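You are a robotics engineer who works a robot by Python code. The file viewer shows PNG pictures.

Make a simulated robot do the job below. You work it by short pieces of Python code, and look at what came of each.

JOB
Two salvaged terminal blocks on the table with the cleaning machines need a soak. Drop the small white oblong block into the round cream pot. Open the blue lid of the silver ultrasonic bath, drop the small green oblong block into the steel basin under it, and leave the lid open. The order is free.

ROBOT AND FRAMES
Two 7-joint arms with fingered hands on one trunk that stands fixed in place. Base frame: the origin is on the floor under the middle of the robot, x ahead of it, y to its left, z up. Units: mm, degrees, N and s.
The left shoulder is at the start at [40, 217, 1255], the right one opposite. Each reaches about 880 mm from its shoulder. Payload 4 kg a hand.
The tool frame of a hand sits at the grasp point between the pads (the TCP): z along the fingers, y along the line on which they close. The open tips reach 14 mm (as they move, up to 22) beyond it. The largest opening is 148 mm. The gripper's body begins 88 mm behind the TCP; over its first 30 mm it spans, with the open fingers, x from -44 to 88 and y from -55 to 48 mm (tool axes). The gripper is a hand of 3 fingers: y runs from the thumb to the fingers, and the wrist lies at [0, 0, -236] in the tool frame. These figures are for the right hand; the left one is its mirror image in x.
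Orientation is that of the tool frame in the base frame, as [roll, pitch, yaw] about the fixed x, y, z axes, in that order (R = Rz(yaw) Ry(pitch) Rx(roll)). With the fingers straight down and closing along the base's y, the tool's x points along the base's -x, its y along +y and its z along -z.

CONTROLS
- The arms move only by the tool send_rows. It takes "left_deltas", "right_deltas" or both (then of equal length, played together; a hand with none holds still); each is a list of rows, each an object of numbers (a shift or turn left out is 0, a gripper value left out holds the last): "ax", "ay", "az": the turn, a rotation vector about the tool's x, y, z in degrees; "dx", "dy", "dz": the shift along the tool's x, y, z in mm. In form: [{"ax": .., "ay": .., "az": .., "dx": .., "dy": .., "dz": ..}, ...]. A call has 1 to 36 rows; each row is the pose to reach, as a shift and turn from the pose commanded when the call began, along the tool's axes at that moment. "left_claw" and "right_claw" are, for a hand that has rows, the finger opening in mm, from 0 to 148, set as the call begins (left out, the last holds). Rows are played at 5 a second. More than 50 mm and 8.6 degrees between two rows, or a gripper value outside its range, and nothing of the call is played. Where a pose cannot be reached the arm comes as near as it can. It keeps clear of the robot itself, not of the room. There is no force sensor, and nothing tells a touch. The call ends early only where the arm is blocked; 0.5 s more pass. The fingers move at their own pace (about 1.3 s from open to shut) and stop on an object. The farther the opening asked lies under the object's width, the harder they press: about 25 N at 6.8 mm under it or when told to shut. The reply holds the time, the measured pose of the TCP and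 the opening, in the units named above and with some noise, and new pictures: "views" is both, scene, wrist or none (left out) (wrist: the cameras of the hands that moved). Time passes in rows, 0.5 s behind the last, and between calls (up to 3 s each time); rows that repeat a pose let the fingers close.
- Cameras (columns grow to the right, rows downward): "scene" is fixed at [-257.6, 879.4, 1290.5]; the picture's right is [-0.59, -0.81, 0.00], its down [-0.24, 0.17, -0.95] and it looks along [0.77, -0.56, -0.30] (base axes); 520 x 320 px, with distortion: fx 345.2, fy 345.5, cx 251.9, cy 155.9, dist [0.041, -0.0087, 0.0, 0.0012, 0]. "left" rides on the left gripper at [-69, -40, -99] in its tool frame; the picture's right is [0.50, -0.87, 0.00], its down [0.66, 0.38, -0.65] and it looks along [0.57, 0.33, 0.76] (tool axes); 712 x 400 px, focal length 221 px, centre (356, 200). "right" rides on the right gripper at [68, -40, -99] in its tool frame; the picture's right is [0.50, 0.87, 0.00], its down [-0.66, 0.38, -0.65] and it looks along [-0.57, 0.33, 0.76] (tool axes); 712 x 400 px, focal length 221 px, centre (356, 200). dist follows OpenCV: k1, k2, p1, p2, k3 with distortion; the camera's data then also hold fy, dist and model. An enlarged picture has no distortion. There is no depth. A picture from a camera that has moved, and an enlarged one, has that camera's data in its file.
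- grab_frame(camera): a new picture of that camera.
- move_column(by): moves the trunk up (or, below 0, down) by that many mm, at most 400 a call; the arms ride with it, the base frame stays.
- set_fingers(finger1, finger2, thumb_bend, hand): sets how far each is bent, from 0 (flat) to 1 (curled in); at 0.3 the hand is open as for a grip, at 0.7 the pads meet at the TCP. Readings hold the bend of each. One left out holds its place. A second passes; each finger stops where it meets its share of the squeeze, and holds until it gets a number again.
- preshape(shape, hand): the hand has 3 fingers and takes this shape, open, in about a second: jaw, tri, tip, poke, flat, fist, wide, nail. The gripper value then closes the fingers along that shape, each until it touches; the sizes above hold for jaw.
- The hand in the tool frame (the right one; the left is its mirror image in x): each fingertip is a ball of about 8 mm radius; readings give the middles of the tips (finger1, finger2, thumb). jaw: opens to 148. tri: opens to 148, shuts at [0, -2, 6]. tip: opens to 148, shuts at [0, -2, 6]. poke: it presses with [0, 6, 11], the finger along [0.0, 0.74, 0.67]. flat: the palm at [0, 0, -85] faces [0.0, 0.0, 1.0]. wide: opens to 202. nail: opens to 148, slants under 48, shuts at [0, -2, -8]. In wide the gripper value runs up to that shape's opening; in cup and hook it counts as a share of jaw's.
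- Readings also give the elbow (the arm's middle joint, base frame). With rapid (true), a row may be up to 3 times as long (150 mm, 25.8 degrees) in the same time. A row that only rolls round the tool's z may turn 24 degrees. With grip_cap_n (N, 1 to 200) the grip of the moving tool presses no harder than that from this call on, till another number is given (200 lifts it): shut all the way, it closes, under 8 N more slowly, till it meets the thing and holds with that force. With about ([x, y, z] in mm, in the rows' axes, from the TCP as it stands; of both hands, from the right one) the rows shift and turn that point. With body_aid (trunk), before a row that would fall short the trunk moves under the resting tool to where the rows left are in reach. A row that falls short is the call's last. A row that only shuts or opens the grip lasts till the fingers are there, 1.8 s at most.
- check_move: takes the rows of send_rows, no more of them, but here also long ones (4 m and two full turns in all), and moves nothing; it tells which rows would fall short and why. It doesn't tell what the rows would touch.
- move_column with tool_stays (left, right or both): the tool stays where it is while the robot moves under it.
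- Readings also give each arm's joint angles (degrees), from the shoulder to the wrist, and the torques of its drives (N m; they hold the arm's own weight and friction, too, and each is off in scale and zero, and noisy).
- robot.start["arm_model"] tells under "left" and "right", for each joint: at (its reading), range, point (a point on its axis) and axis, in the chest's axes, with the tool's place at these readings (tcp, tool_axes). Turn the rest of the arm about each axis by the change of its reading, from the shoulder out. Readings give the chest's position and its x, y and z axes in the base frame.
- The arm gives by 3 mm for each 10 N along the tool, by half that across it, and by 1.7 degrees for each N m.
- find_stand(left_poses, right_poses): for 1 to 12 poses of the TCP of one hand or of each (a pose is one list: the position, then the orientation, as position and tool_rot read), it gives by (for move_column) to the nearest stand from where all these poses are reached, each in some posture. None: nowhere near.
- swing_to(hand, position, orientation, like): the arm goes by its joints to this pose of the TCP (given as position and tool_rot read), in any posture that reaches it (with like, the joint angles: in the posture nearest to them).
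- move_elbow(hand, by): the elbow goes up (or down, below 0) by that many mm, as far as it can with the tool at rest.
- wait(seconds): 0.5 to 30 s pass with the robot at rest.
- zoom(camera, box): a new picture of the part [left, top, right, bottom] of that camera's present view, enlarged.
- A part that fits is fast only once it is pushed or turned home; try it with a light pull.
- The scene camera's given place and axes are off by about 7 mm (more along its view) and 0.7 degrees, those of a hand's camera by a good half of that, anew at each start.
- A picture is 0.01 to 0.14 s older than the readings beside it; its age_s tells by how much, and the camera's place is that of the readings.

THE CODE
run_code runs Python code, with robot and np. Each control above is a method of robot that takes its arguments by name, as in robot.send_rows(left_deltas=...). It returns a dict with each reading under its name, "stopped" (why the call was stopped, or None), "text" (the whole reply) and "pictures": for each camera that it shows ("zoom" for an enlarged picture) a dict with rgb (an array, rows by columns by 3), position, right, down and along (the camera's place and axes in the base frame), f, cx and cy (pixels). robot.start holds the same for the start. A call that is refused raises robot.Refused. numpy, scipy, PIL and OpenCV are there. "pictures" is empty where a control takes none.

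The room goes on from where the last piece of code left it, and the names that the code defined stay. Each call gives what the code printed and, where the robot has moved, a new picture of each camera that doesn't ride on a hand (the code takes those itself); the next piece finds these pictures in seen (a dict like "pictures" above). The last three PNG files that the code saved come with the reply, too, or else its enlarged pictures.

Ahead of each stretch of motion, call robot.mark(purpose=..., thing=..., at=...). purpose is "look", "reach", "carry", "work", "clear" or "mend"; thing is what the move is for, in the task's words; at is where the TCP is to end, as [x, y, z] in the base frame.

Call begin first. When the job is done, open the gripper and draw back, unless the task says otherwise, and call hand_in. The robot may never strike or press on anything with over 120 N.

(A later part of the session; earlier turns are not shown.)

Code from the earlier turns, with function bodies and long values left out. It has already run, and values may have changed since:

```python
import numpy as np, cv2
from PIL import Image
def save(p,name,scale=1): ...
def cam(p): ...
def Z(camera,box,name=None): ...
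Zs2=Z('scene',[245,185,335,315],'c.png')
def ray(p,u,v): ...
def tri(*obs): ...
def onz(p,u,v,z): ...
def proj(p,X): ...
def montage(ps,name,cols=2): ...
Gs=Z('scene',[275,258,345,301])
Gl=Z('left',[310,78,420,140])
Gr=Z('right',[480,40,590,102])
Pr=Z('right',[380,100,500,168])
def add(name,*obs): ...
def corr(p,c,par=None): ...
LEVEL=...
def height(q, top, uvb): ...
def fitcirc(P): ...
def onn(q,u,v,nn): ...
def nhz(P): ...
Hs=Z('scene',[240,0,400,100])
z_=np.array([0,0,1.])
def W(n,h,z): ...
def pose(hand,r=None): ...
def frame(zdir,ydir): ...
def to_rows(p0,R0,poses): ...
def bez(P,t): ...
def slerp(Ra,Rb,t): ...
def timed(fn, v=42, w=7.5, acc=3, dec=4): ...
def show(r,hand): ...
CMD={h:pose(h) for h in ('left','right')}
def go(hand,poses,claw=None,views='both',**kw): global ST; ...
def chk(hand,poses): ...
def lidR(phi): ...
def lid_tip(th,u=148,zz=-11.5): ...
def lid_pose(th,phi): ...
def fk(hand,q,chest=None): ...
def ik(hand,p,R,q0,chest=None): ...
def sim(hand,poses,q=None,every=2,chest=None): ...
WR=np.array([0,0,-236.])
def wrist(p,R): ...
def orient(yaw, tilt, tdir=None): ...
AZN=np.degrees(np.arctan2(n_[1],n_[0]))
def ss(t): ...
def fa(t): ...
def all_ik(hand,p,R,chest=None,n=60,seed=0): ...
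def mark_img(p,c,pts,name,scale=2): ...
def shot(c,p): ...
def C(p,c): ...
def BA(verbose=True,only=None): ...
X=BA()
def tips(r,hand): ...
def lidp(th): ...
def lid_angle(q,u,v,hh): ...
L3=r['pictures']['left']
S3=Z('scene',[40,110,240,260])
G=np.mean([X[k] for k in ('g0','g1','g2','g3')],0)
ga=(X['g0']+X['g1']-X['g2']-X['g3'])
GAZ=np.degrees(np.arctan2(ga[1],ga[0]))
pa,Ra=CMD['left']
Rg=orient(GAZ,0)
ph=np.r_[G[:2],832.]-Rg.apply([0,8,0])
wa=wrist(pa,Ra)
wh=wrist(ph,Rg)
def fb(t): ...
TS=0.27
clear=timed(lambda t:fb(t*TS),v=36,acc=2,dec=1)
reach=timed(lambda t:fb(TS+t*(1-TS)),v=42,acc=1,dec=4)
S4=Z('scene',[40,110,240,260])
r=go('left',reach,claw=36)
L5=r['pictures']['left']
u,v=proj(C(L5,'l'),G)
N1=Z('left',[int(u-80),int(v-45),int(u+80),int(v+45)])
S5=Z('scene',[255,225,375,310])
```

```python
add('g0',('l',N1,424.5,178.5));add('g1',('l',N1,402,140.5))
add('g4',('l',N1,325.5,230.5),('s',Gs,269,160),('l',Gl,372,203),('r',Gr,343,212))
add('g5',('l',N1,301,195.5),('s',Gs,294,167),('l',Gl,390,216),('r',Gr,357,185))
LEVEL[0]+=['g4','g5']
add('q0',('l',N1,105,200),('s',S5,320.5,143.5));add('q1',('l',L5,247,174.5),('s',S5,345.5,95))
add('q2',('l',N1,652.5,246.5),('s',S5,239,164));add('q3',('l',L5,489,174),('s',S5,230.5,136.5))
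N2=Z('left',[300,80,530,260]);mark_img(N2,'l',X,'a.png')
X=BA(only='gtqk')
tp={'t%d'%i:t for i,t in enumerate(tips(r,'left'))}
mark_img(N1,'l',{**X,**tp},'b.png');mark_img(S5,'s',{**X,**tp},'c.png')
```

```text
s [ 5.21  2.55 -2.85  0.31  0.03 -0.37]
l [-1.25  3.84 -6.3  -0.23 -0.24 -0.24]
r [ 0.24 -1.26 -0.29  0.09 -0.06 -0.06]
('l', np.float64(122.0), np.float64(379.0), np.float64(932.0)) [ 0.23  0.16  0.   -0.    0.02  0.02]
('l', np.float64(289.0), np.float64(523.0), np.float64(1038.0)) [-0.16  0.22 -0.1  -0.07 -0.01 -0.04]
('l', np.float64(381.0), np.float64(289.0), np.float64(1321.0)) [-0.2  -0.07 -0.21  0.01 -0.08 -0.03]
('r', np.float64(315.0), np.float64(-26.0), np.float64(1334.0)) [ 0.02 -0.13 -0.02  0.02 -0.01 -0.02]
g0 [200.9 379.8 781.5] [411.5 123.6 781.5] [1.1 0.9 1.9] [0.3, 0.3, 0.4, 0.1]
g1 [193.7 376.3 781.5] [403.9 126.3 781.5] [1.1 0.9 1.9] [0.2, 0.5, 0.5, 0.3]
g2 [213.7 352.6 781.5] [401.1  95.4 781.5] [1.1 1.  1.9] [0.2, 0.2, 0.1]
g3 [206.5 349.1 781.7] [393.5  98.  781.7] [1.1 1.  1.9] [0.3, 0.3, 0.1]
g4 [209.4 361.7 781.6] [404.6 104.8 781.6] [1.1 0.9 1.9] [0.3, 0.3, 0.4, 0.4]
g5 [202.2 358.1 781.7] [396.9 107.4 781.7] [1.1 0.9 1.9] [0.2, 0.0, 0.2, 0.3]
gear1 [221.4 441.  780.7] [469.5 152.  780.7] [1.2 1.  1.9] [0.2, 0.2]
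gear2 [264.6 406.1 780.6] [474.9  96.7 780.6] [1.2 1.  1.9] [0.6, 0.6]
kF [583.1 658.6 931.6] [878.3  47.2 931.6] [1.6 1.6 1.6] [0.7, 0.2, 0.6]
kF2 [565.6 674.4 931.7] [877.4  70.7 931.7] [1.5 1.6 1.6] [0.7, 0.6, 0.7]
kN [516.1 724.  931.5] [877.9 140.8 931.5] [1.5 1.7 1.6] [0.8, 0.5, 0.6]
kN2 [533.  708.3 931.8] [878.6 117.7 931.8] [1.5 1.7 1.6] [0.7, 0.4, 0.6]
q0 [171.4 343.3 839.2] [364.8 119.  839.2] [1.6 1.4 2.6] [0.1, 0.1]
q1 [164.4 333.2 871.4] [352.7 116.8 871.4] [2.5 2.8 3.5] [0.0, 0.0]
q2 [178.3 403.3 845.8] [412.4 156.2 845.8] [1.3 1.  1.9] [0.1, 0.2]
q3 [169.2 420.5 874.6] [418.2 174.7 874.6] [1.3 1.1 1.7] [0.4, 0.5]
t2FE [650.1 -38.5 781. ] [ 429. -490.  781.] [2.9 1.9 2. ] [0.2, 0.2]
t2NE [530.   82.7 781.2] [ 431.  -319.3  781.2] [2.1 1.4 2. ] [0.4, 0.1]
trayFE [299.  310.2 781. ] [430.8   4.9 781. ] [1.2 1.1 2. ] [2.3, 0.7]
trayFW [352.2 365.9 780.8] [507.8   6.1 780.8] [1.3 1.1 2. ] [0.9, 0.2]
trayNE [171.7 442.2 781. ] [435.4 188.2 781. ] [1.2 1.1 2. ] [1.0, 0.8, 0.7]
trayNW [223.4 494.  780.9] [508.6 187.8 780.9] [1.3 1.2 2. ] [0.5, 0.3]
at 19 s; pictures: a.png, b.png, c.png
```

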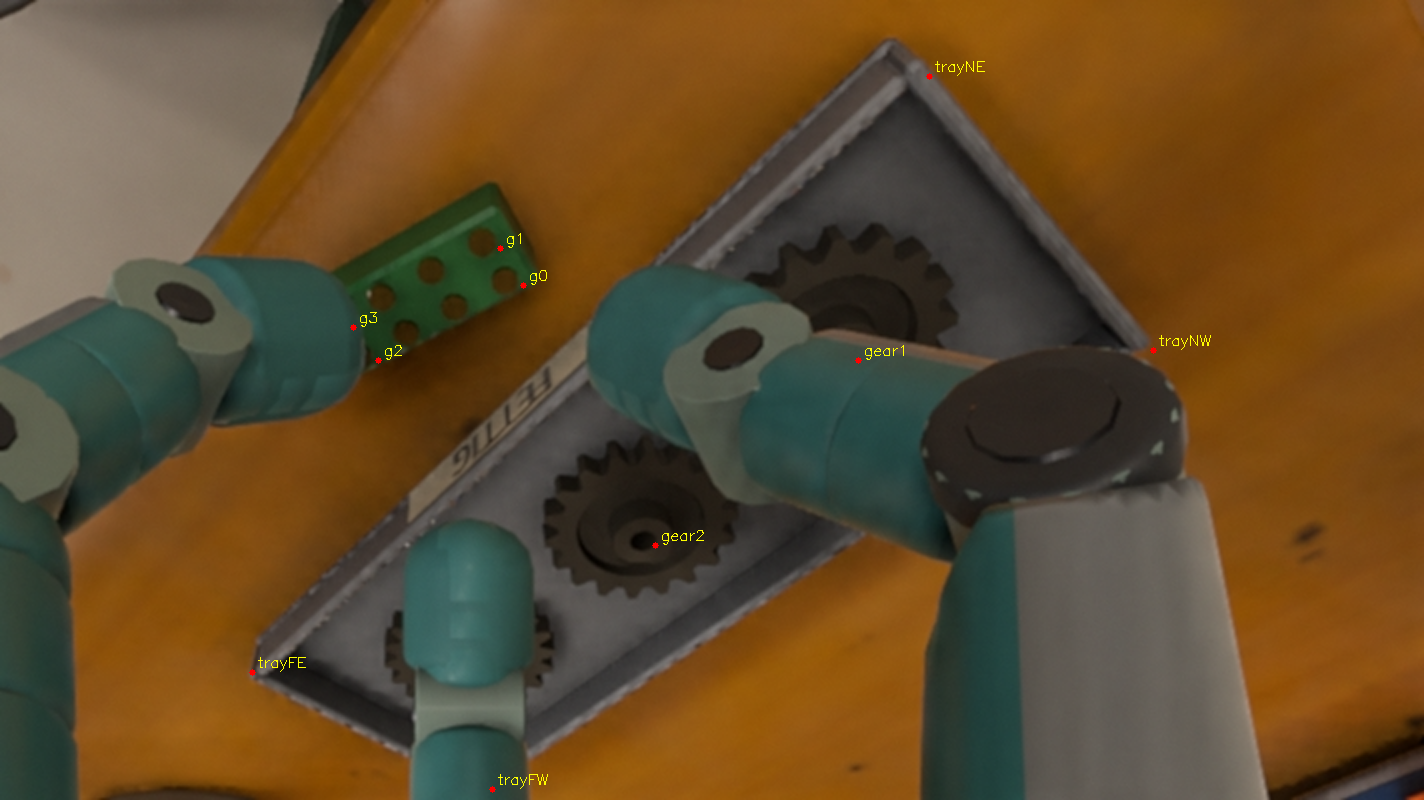

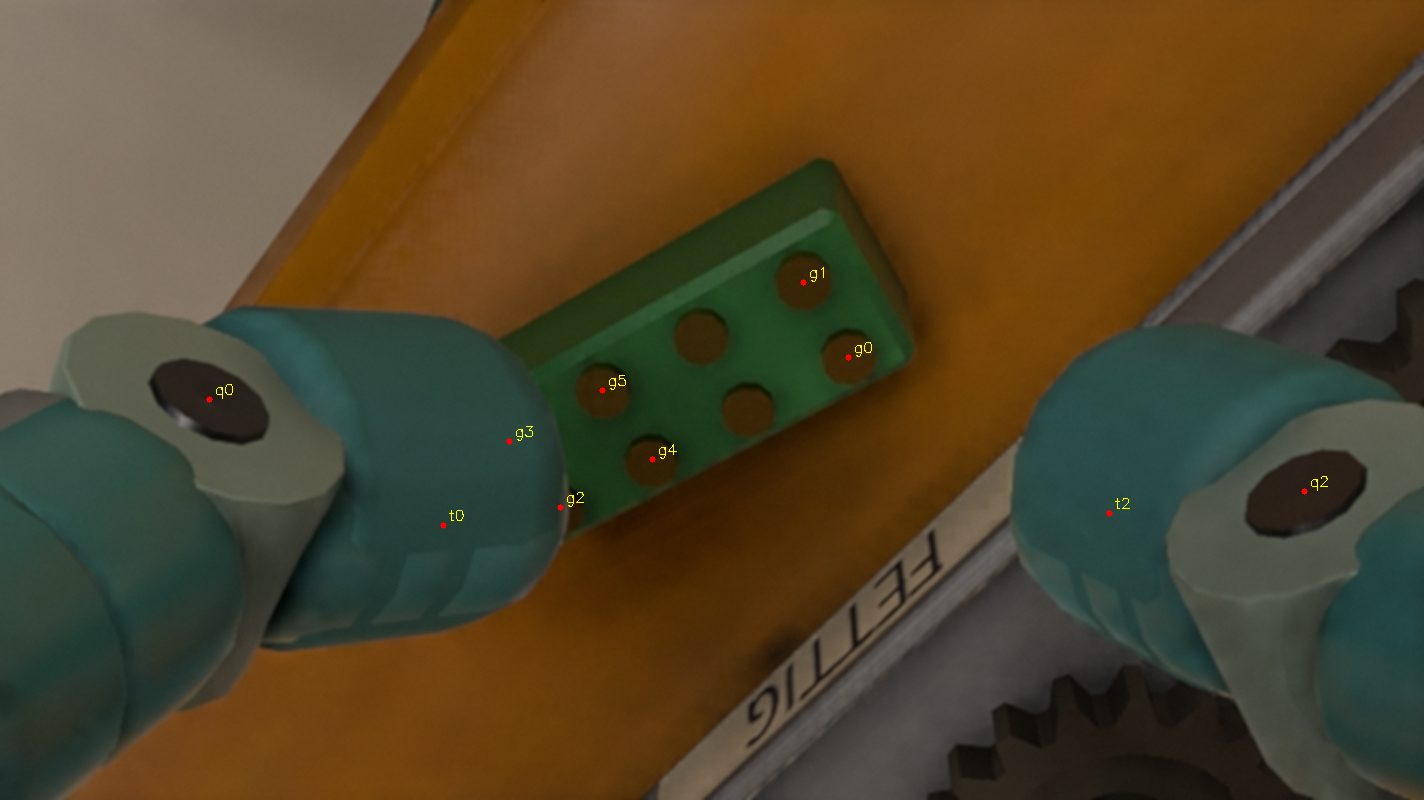

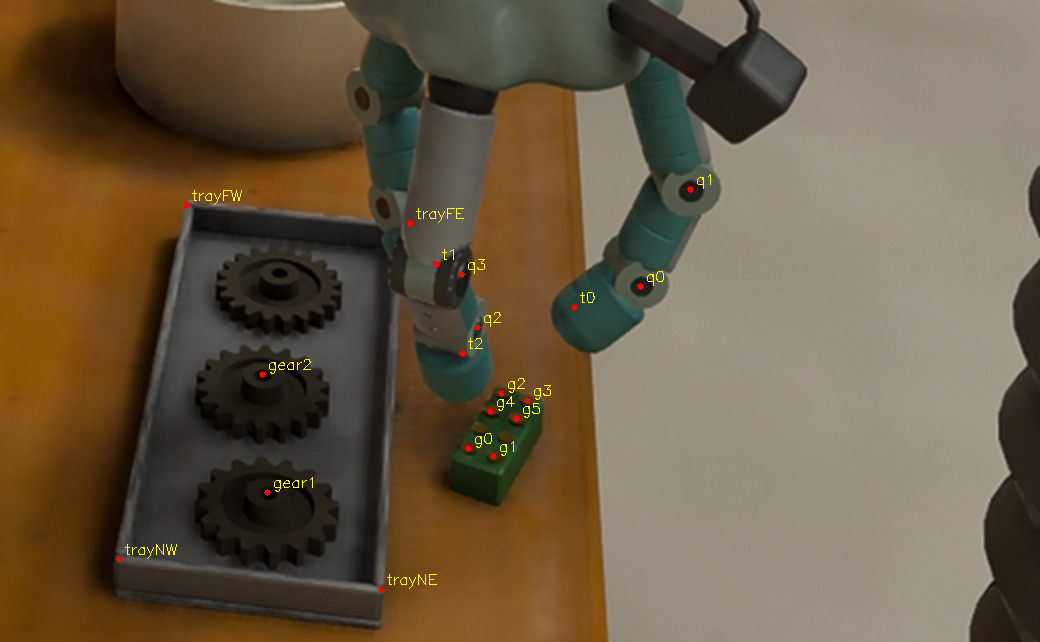

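```python
def tip_img(p,c,T,name=None,scale=2):
    im=cv2.resize(p['rgb'].astype(np.uint8),None,fx=scale,fy=scale,interpolation=cv2.INTER_CUBIC);q=C(p,c)
    for P in T:
        u,v=proj(q,P);d=(P-q['position'])@q['along']
        if d>0 and abs(u)<5000 and abs(v)<5000:
            cv2.circle(im,(int((u+.5)*scale),int((v+.5)*scale)),2,(255,0,0),-1);cv2.circle(im,(int((u+.5)*scale),int((v+.5)*scale)),int(8*q['f']/d*scale),(255,255,0),1)
    if name: Image.fromarray(im).save(name)
    return im
tip_img(Hs,'s',tips(robot.start,'left')+tips(robot.start,'right'),'a.png')
r4={'left_position':[483.3,634.7,1066.7],'left_tool_rot':[-125.8,-3.1,-42.2],'left_fingertips':[[-56.7,33.2,6.3],[57.3,33.0,5.5],[0.5,-65.6,5.5]]}
tip_img(S4,'s',tips(r4,'left'),'b.png')
tip_img(L5,'l',tips(r,'left'),'c.png');
```

```text
at 19 s; pictures: a.png, b.png, c.png
```

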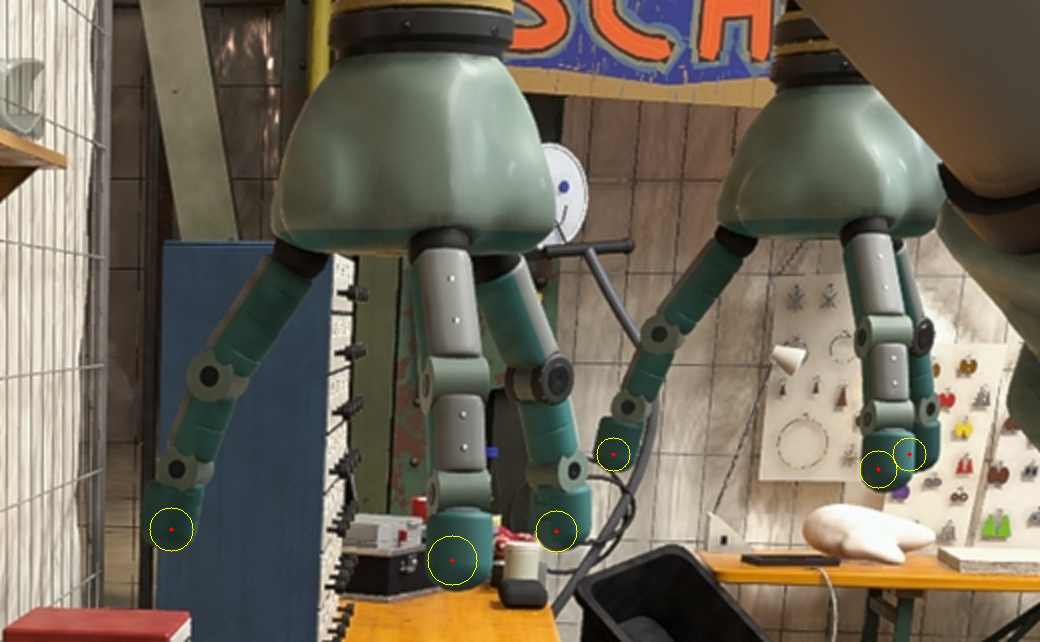

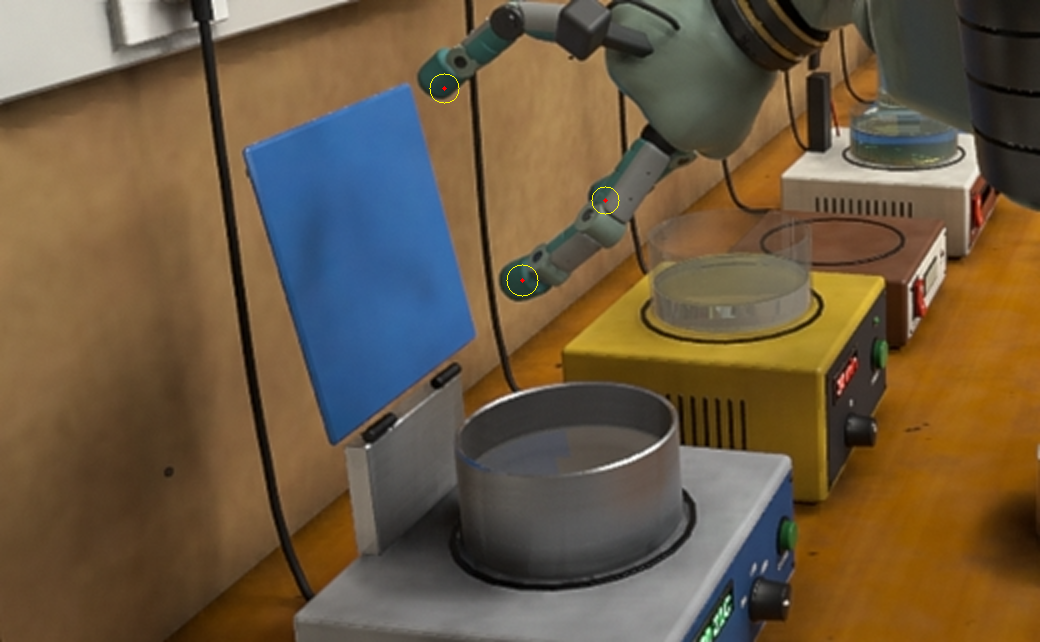

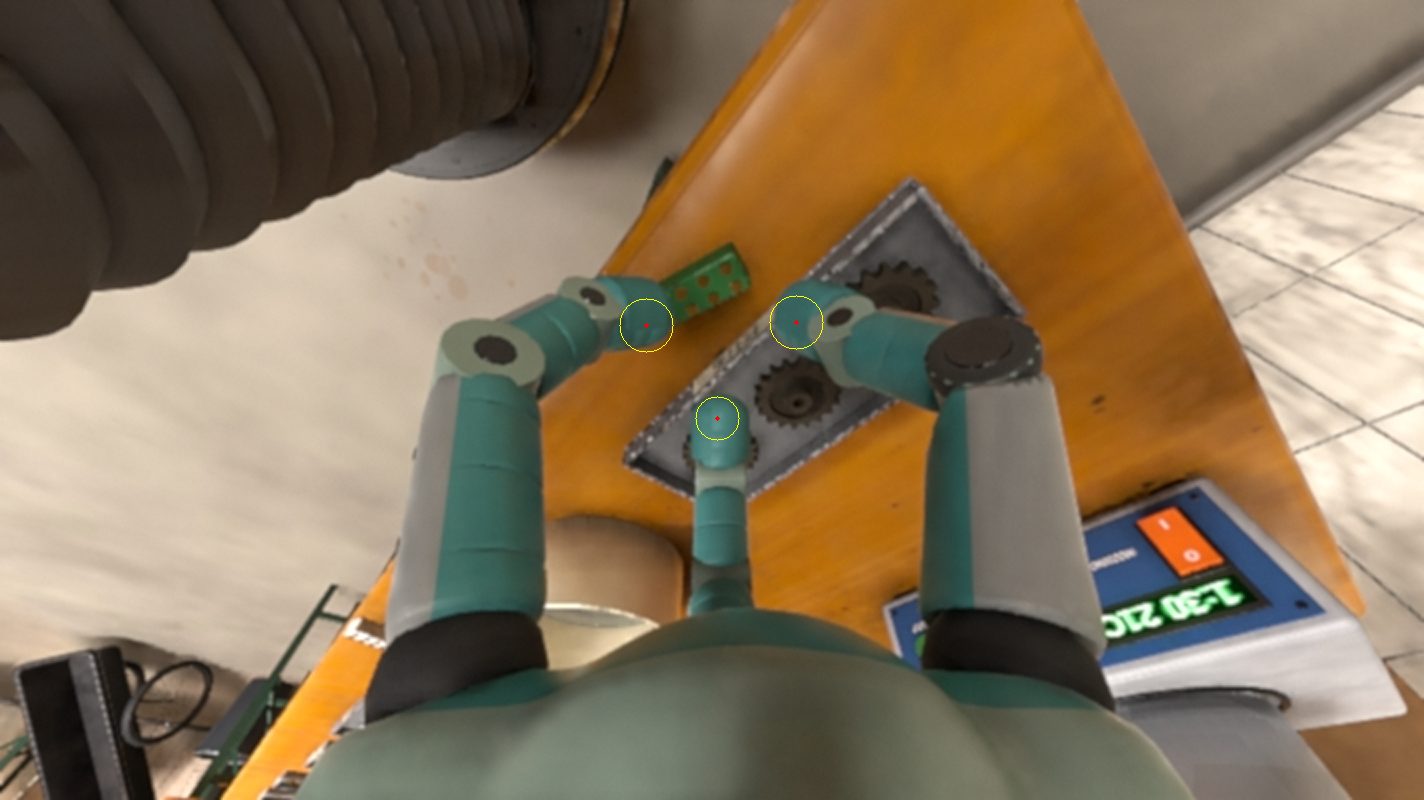

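```python
q=C(N1,'l')
G=np.mean([X[k] for k in ('g0','g1','g2','g3')],0);ga=(X['g0']+X['g1']-X['g2']-X['g3']);ga[2]=0;ga/=np.linalg.norm(ga);GAZ=np.degrees(np.arctan2(ga[1],ga[0]));gx=np.cross(ga,z_)
print(G,nhz(G),GAZ)
top=onz(q,830/2,222/2,779.6);print('corner',top,(top-G)@ga,(top-G)@gx,'bottom',height(q,top,(822/2,157/2)))
top=onz(q,914/2,355/2,779.6);print('corner',top,(top-G)@ga,(top-G)@gx)
qs_=C(S5,'s');top=onz(qs_,499/2,476/2,779.6);print(top,height(qs_,top,(497/2,505/2)))
print('tray foot',[nhz(onz(q,u/2,v/2,768.3)) for u,v in [(1020,438),(660,778),(1423,55),(1145,322)]])
print('tray rim',[nhz(onz(q,u/2,v/2,781)) for u,v in [(1013,515),(705,798),(1423,143),(1222,325)]])
def grasp_pose(Gc,ga,side,r_,ct,c,xt,hand_sign):
    # thumb ball beyond the +ga end, one finger ball beside the long face on 'side'
    T=Gc+ga*(28+ct)+side*xt;lat=16+c-xt;s=np.sqrt(3*r_*r_-lat*lat);F=T-ga*s+side*lat
    m=(T+F)/2;d=(F-T)/np.linalg.norm(F-T);nn=np.cross(d,z_);nn*=-np.sign(nn@side)
    tcp=m+nn*r_/2;az=np.degrees(np.arctan2(*(T-tcp)[[1,0]]));return tcp,az,T,F,s-28-ct
for r_ in (26,28,29):
    tcp,az,T,F,s=grasp_pose(G,ga,gx,r_,3.5,3,1,1);print(r_,tcp.round(1),round(az,1),nhz(T),nhz(F),round(s,1))
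```

```text
[203.70217428 364.44008197 781.55191844] [402.5 110.8 781.6] 115.21833357208811
corner [189.4 378.8 779.6] 19.08499541576009 -6.820731978749024 bottom [189.4 378.5 765.4]
corner [202.1 385.6 779.6] 19.82581888920733 7.566108556309026
[188.2 379.6 779.6] [188.2 379.6 769.4]
tray foot [array([434.7, 123.3, 768.3]), array([434.1,  67.6, 768.3]), array([435. , 170.9, 768.3]), array([435. , 139.3, 768.3])]
tray rim [array([433.9, 121.4, 781. ]), array([433.4,  76.8, 781. ]), array([434.7, 167.3, 781. ]), array([434.3, 146.3, 781. ])]
26 [199.6 368.7 781.6] 108.8 [414.3 140.  781.6] [417.   95.1 781.6] 9.8
28 [199.4 366.6 781.6] 107.0 [414.3 140.  781.6] [415.7  91.6 781.6] 13.5
29 [199.3 365.5 781.6] 106.2 [414.3 140.  781.6] [415.1  89.8 781.6] 15.4
at 19 s; pictures: none, as the robot has not moved
```

```python
tcp,az,T,F,s=grasp_pose(G,ga,gx,28.5,3.5,3,1,1)
pa,Ra=CMD['left'];R1=orient(az,0);p1=np.r_[tcp[:2]-[0.8,-0.2],784.5]
path=timed(lambda t:(bez([pa,np.r_[p1[:2],815],np.r_[p1[:2],800],p1],t),slerp(Ra,R1,t/0.6)),v=14,w=5,acc=1,dec=3)
print(len(path))
robot.mark(purpose='reach',thing='small green oblong block',at=[float(x) for x in p1])
r=go('left',path,claw=41)
print([nhz(t) for t in tips(r,'left')])
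N3=Z('left',[270,125,450,245]);tip_img(N3,'l',tips(r,'left'),'a.png');mark_img(N3,'l',X,'b.png')
S6=Z('scene',[270,250,360,306]);tip_img(S6,'s',tips(r,'left'),'c.png');
```

```text
6
t 20.2 stopped None pos [197.7, 365.7, 786.8] nhz [399.2 116.  786.8] rot [-180.0, 0.2, 16.6] w 42.4
 tips [[-25.0, 13.9, 5.7], [24.9, 13.6, 6.3], [0.8, -29.1, 5.7]] bend [0.59, 0.59, 0.58]
 q [-14.0, 74.5, -34.0, 134.6, 66.9, -83.7, 6.8] tq [2.11, 11.69, 3.39, 2.84, 0.03, -0.02, 0.07] elbow [37.9, 563.5, 1135.9] chest [3.9, 2.2, 1252.4]
 err [-0.8 -0.6  2.3] [-0.06  0.19 -0.  ]
[array([370.6, 115.8, 781.2]), array([414.5,  92.1, 780.4]), array([413.9, 141.1, 781.1])]
at 20 s; pictures: scene, a.png, b.png, c.png
```

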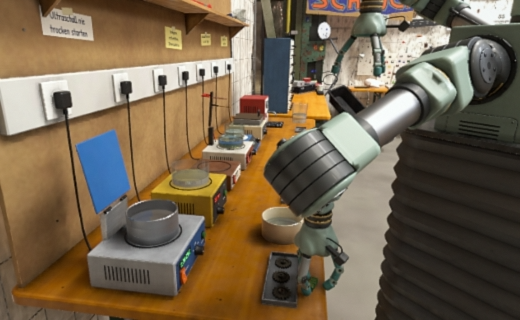

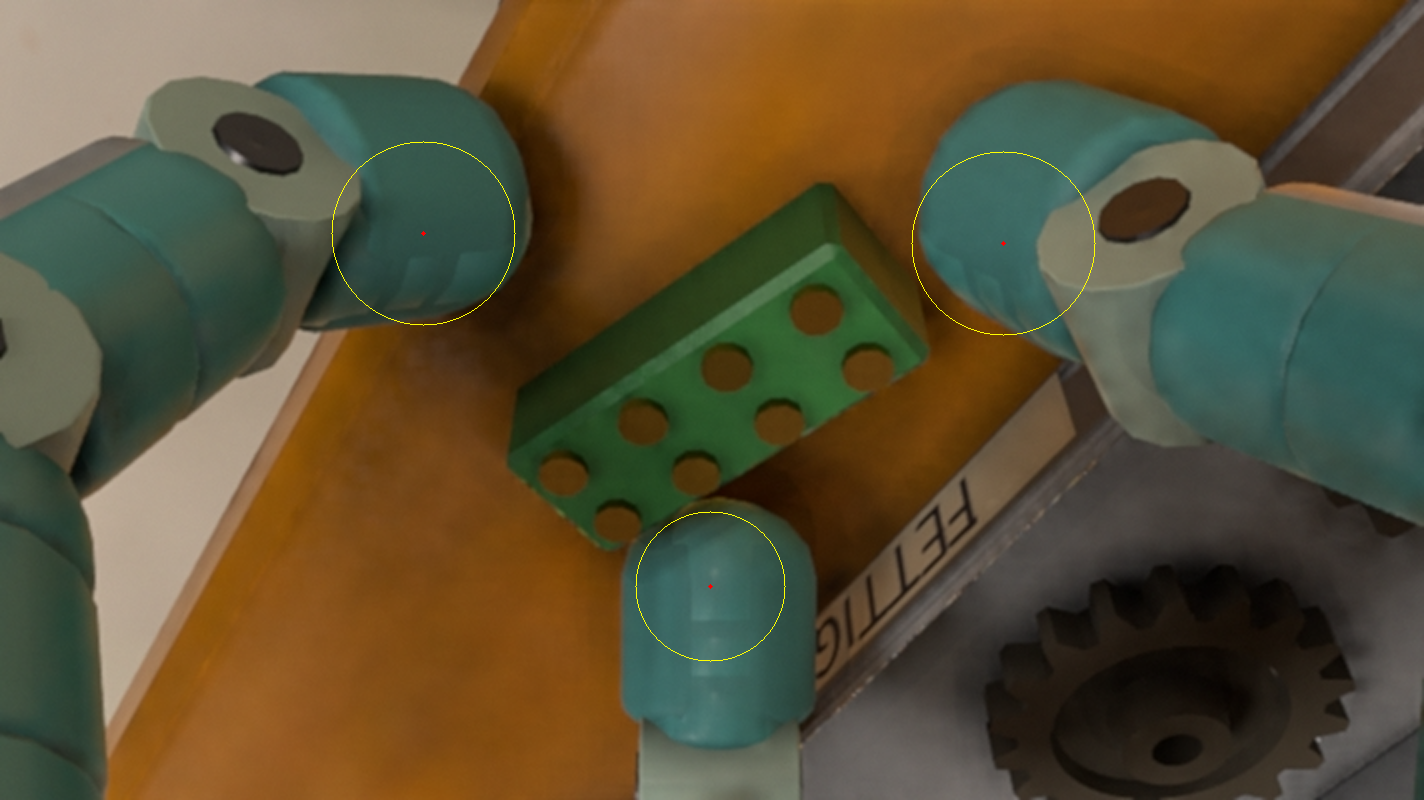

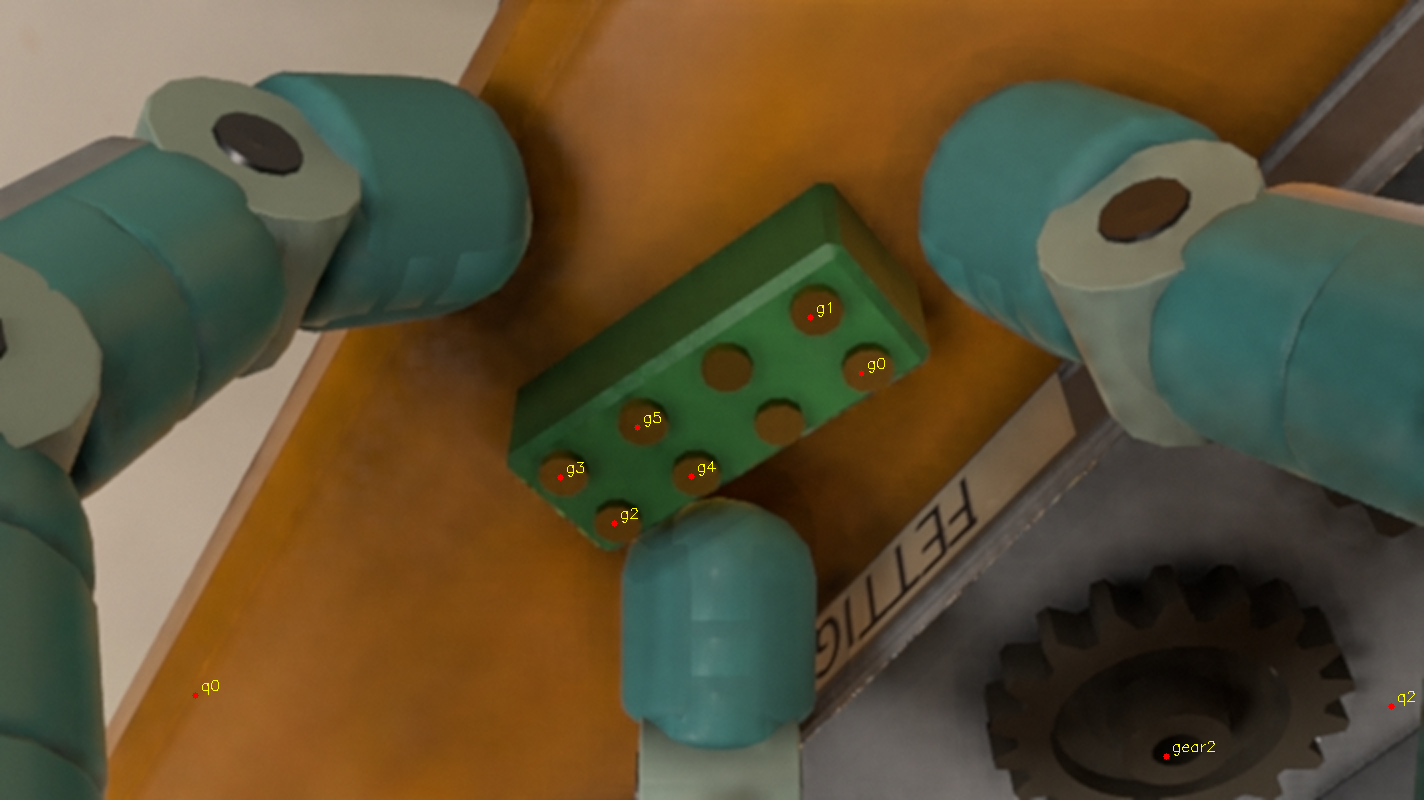

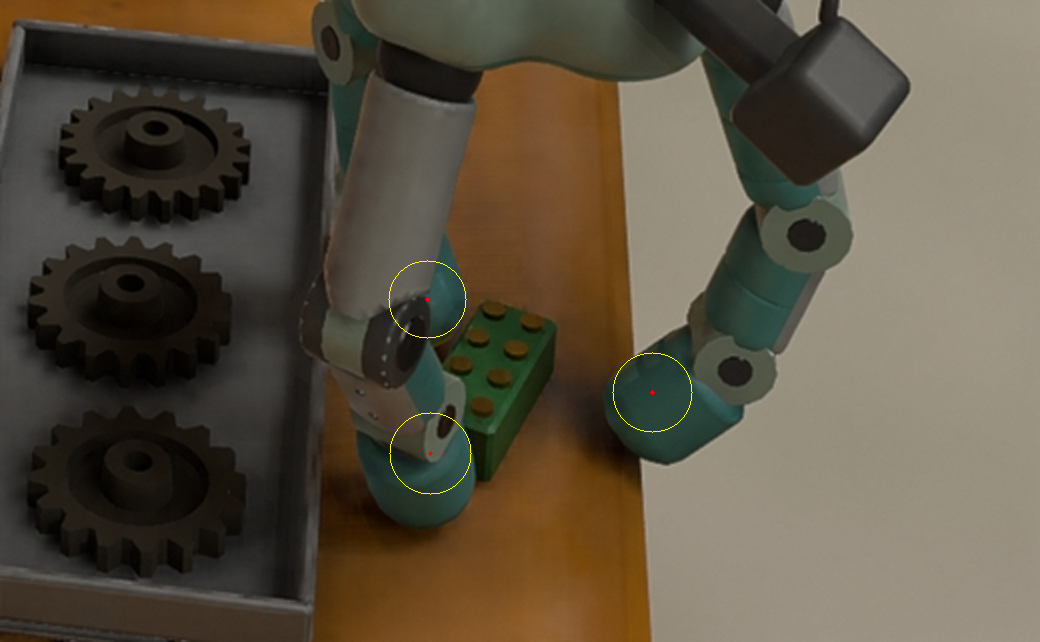

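```python
r=go('left',[CMD['left']],claw=0,grip_cap_n=15)
print([nhz(t) for t in tips(r,'left')])
N4=Z('left',[270,125,450,245]);mark_img(N4,'l',X,'b.png')
S7=Z('scene',[270,250,360,306]);tip_img(S7,'s',tips(r,'left'),'c.png');
```

```text
t 21.7 stopped None pos [197.5, 365.7, 786.8] nhz [399.1 116.1 786.8] rot [-180.0, 0.2, 16.6] w 17.3
 tips [[-13.1, 6.4, 5.3], [13.5, 7.9, 5.5], [-0.1, -16.0, 5.3]] bend [0.67, 0.66, 0.65]
 q [-14.0, 74.5, -33.9, 134.6, 66.9, -83.7, 6.9] tq [2.28, 11.9, 3.38, 3.32, 0.01, -0.05, 0.07] elbow [37.9, 563.5, 1135.9] chest [3.9, 2.1, 1252.4]
 err [-1.  -0.6  2.3] [-0.06  0.19 -0.  ]
[array([384.5, 116.8, 781.5]), array([407.1, 102.7, 781.3]), array([406.7, 130.2, 781.5])]
at 22 s; pictures: scene, b.png, c.png
```

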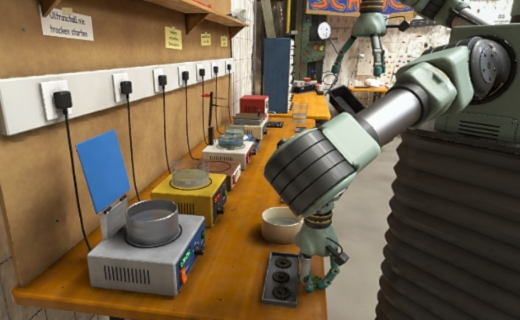

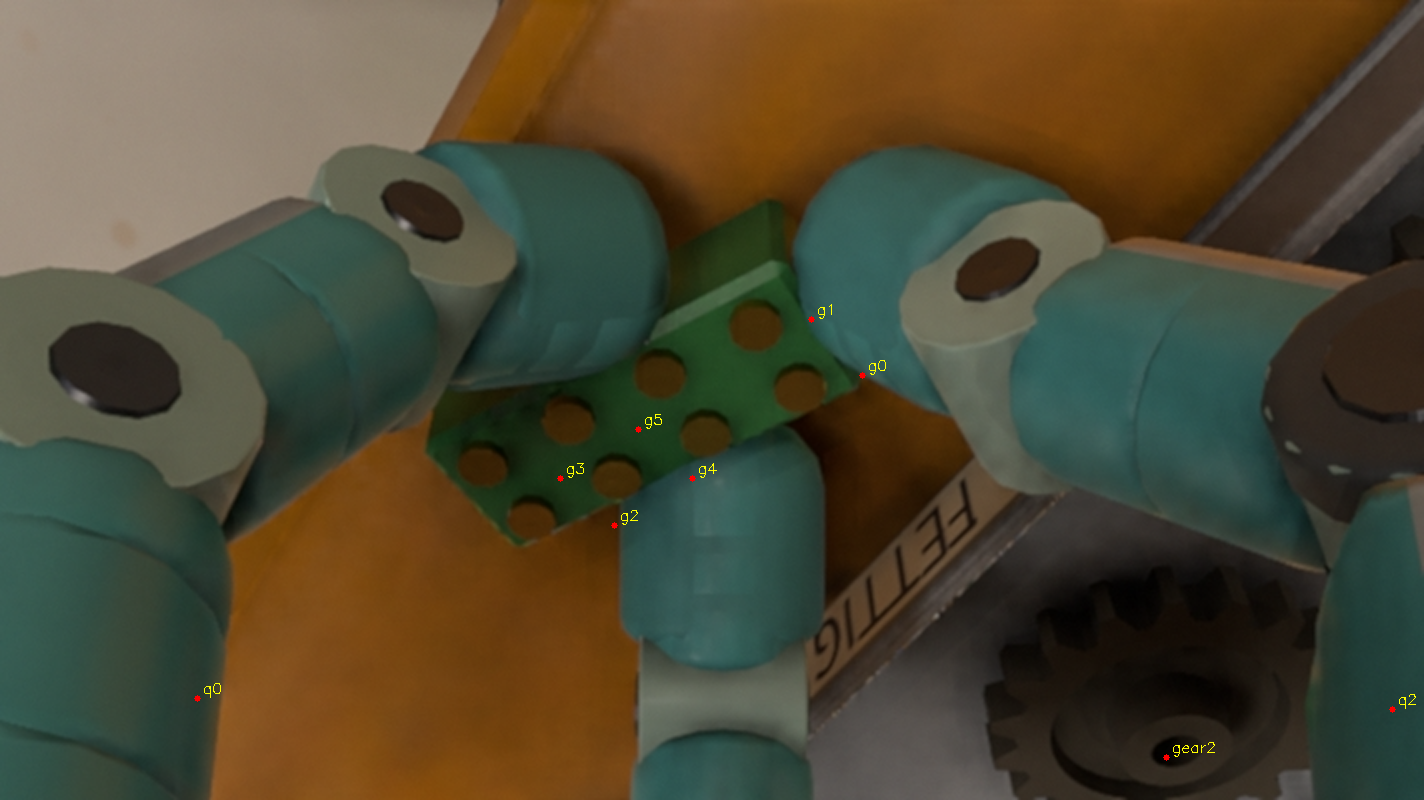

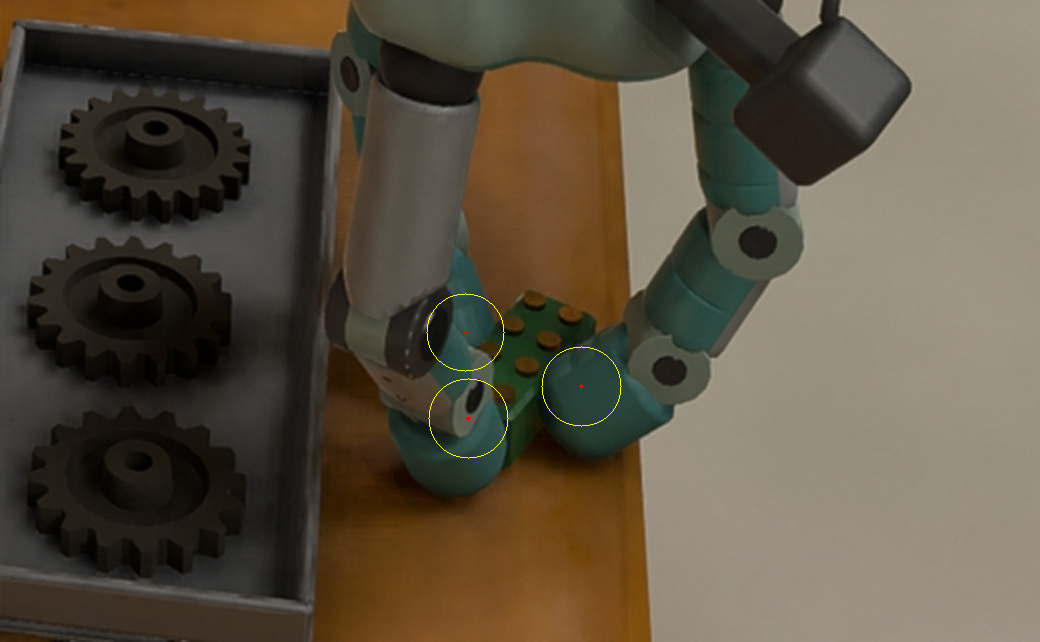

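```python
pa,Ra=CMD['left']
pb=W(788,95,936);Rb=orient(az,8)
robot.mark(purpose='carry',thing='small green oblong block',at=[float(x) for x in pb])
r=go('left',[(pa+np.array([0,0,d]),Ra) for d in (5,12,20,28)])
N5=Z('left',[270,125,450,245]);save(N5,'b.png',2)
S8=Z('scene',[270,245,360,301]);save(S8,'c.png',2)
```

```text
t 23.0 stopped None pos [198.7, 365.8, 813.2] nhz [400.  115.3 813.2] rot [-180.0, 0.2, 16.7] w 18.0
 tips [[-12.3, 7.1, 4.3], [13.2, 6.8, 5.1], [-0.8, -14.8, 5.1]] bend [0.67, 0.66, 0.65]
 q [-13.3, 78.6, -33.0, 138.5, 69.8, -84.1, 9.5] tq [3.22, 13.01, 3.96, 3.39, 0.24, -0.14, 0.14] elbow [42.3, 570.8, 1159.4] chest [4.0, 2.1, 1252.4]
 err [ 0.2 -0.5  0.7] [-0.06  0.19  0.1 ]
at 23 s; pictures: scene, b.png, c.png
```

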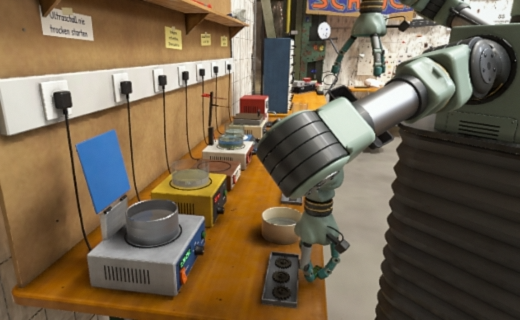

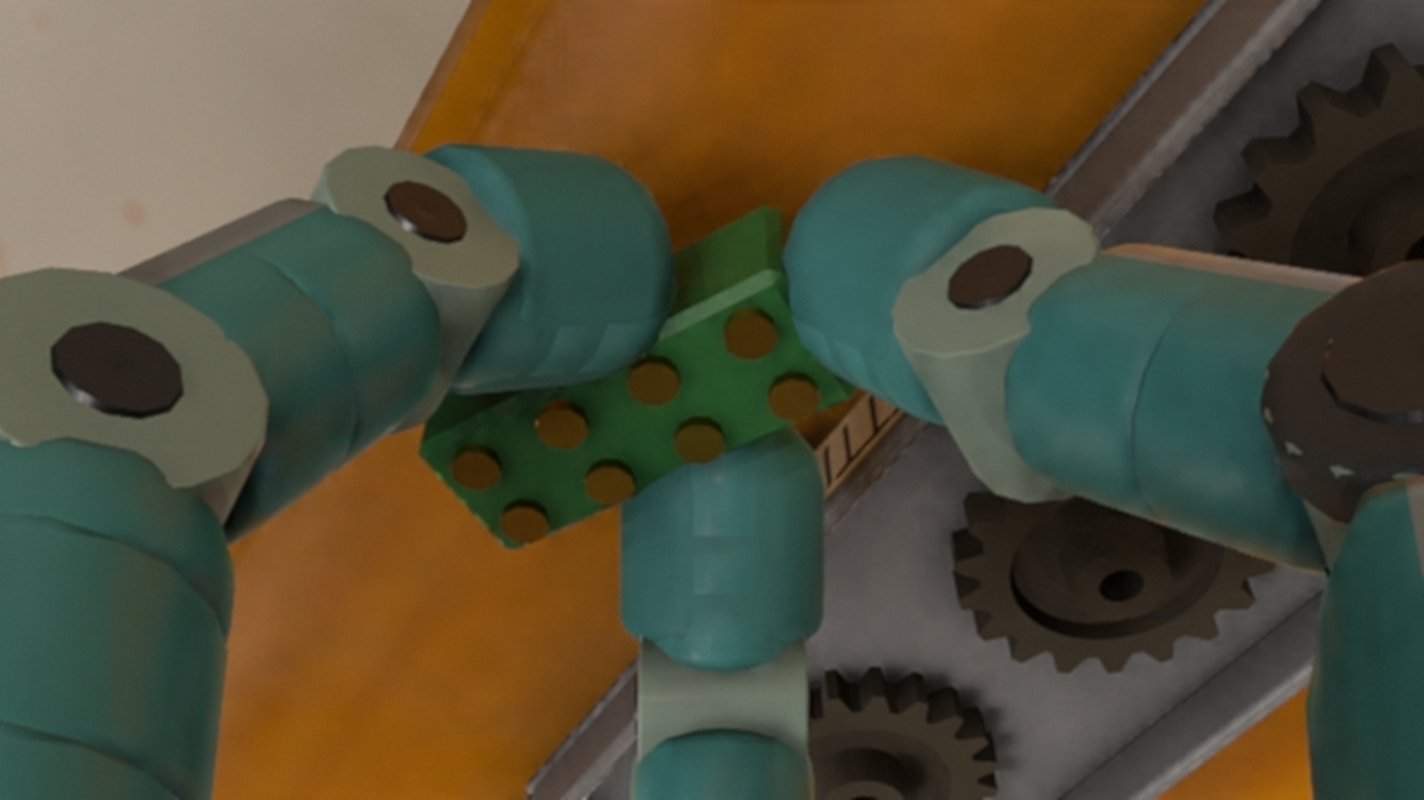

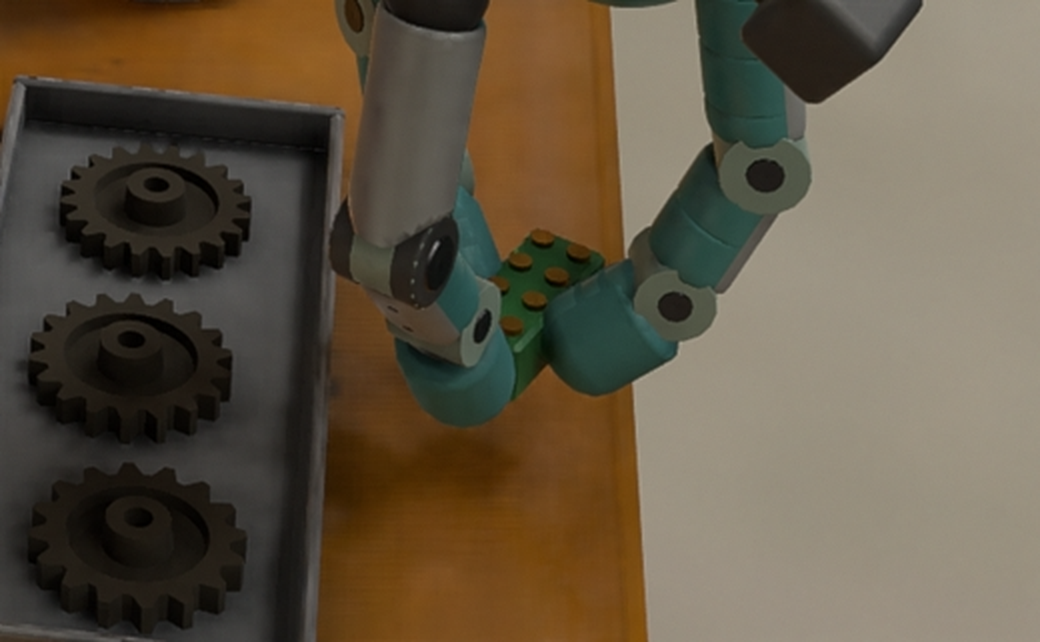

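```python
pa,Ra=CMD['left']
pb=W(786,97,936);Rb=orient(az,6)
path=timed(lambda t:(bez([pa,W(435,113,900),W(600,104,1030),W(786,97,1040),pb],t),slerp(Ra,Rb,ss(t))),v=36,acc=2,dec=5)
for p,R in path: print(nhz(p),round(np.linalg.norm(wrist(p,R)-[40,217,1255])))
c=robot.check_move(left_deltas=to_rows(pa,Ra,path));print(c['text'])
if 'every row is in reach' in c['text']:
    robot.mark(purpose='carry',thing='small green oblong block',at=[float(x) for x in pb])
    r=go('left',path)
    L6=r['pictures']['left'];save(L6,'a.png',2);S9=Z('scene',[80,150,220,260]);save(S9,'b.png',2)
```

```text
[404.8 115.4 822.8] 297
[416.3 114.6 842.1] 293
[437.2 113.4 868.7] 295
[460.9 112.  892.7] 303
[486.7 110.6 914.5] 318
[514.1 109.2 934.2] 336
[542.9 107.8 951.9] 359
[572.9 106.3 967.3] 384
[604.  104.8 980.4] 411
[636.2 103.3 990.7] 440
[669.2 101.9 997.7] 471
[ 702.9  100.4 1000.1] 502
[736.3  99.  995.8] 533
[761.8  97.9 984.3] 558
[777.4  97.3 968.2] 574
[784.   97.1 952.7] 581
[785.8  97.  941.6] 584
[786.  97. 936.] 585
every row is in reach
left fingertips at the last pose, as now bent (base frame): [[474.0, 618.0, 930.0], [498.0, 626.0, 932.0], [479.0, 643.0, 932.0]]
t 27.5 stopped None pos [482.2, 628.4, 934.2] nhz [786.   97.8 934.2] rot [-177.1, -5.2, 16.5] w 17.1
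 tips [[-12.3, 7.1, 4.3], [13.1, 9.8, 4.4], [-0.6, -14.0, 5.0]] bend [0.67, 0.66, 0.65]
 q [-66.3, 121.3, 21.4, 63.2, 140.2, -59.5, -70.2] tq [12.97, 7.11, 3.92, -3.7, -0.02, -0.1, 0.13] elbow [232.1, 523.3, 1314.3] chest [4.6, 2.6, 1257.0]
 err [-0.6  0.6 -1.8] [-0.01  0.05  0.03]
at 28 s; pictures: scene, a.png, b.png
```

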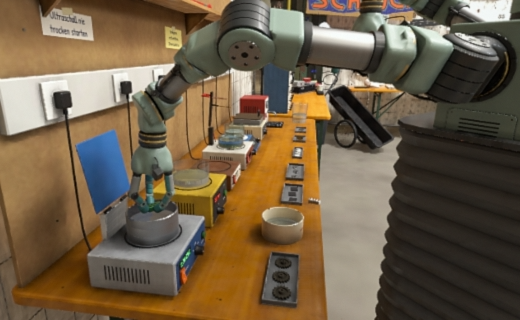

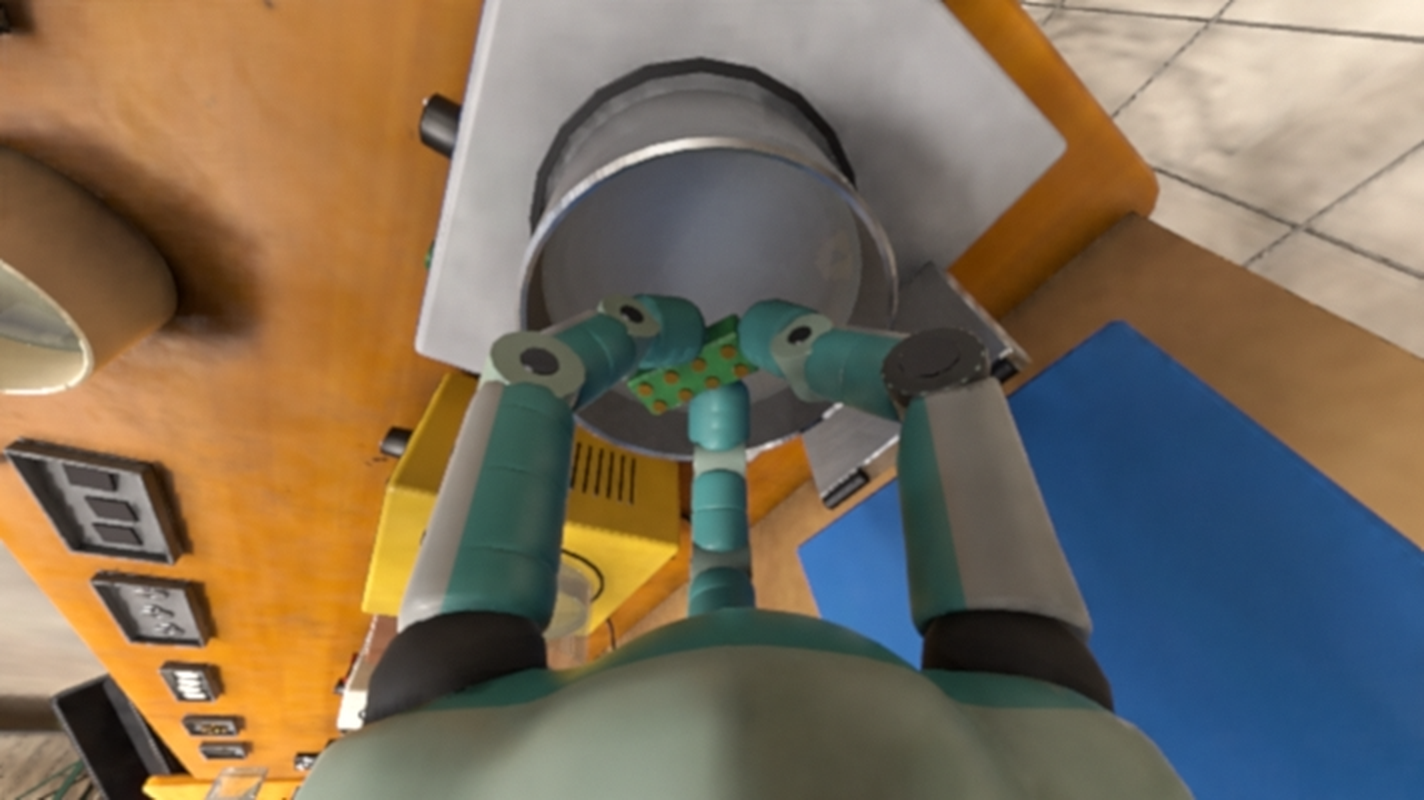

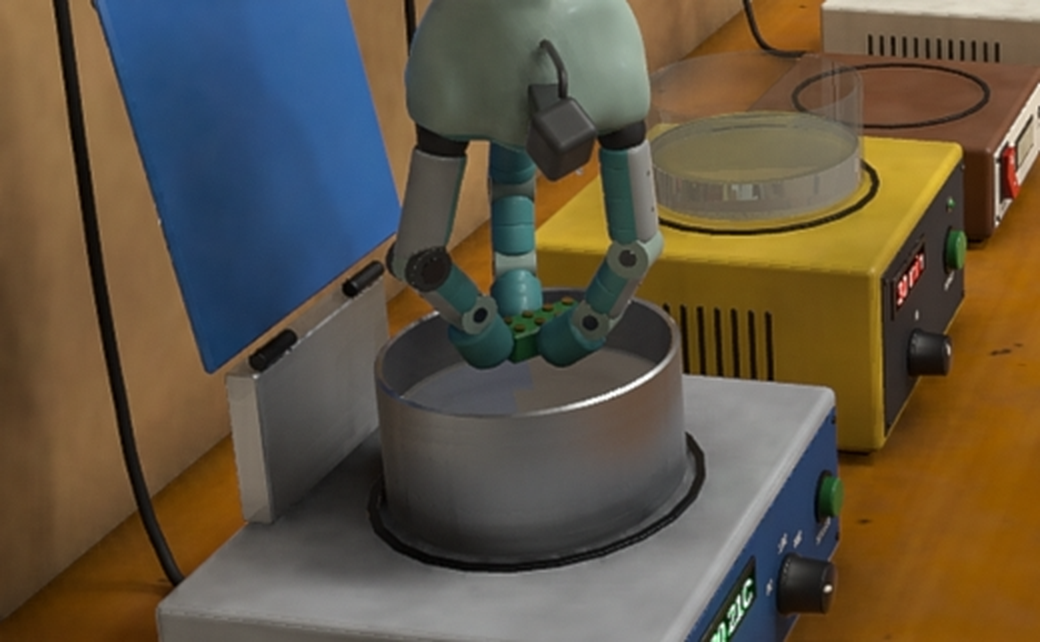

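```python
robot.mark(purpose='clear',thing='small green oblong block',at=[float(x) for x in CMD['left'][0]])
r=go('left',[CMD['left']],claw=44)
L7=r['pictures']['left'];N7=Z('left',[240,50,470,240]);save(N7,'a.png',2)
Wc=np.mean([X[k] for k in ('w0','w1','w2','w3')],0);wa_=(X['w2']+X['w3']-X['w0']-X['w1']);wa_[2]=0;wa_/=np.linalg.norm(wa_);WAZ=np.degrees(np.arctan2(wa_[1],wa_[0]));print(Wc,nhz(Wc),WAZ)
for z in (822,825,828):
    a=fitcirc([onz(C(Pr,'r'),u,v,z) for u,v in [(400,91),(503,195),(320,364),(204,255),(270,133),(450,300)]])
    b=fitcirc([onz(C(Zs2,'s'),u,v,z) for u,v in [(190,76),(294,80),(240,55),(242,103),(210,59),(275,61)]])
    print(z,a,b)
print('liq',[(z,[np.hypot(*(onz(C(Pr,'r'),u,v,z)[:2]-[421,267])).round(1) for u,v in [(300,319),(400,277),(465,170)]]) for z in (790,795,800,805)])
```

```text
t 28.9 stopped None pos [482.1, 628.4, 934.3] nhz [786.   97.9 934.3] rot [-177.1, -5.2, 16.5] w 44.4
 tips [[-25.4, 15.3, 6.2], [24.4, 14.9, 5.2], [0.1, -30.5, 6.1]] bend [0.58, 0.59, 0.58]
 q [-66.3, 121.3, 21.4, 63.2, 140.2, -59.5, -70.1] tq [12.66, 6.32, 3.98, -4.11, 0.06, -0.04, 0.08] elbow [232.1, 523.3, 1314.3] chest [4.6, 2.5, 1257.0]
 err [-0.7  0.6 -1.7] [-0.01  0.05  0.03]
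[522.59961692  29.52648826 781.45981815] [ 387.9 -351.4  781.5] -154.88992564713678
822 (array([422. , 271.9]), np.float64(60.6), np.float64(0.87)) (array([428.3, 260.4]), np.float64(61.8), np.float64(0.76))
825 (array([421.3, 270.1]), np.float64(60.3), np.float64(0.86)) (array([423.9, 264.3]), np.float64(61.3), np.float64(0.76))
828 (array([420.7, 268.4]), np.float64(59.9), np.float64(0.85)) (array([419.4, 268.3]), np.float64(61.0), np.float64(0.76))
liq [(790, [np.float64(60.1), np.float64(58.8), np.float64(60.2)]), (795, [np.float64(57.2), np.float64(55.5), np.float64(58.3)]), (800, [np.float64(54.5), np.float64(52.1), np.float64(56.6)]), (805, [np.float64(51.7), np.float64(48.7), np.float64(54.9)])]
at 29 s; pictures: scene, a.png
```

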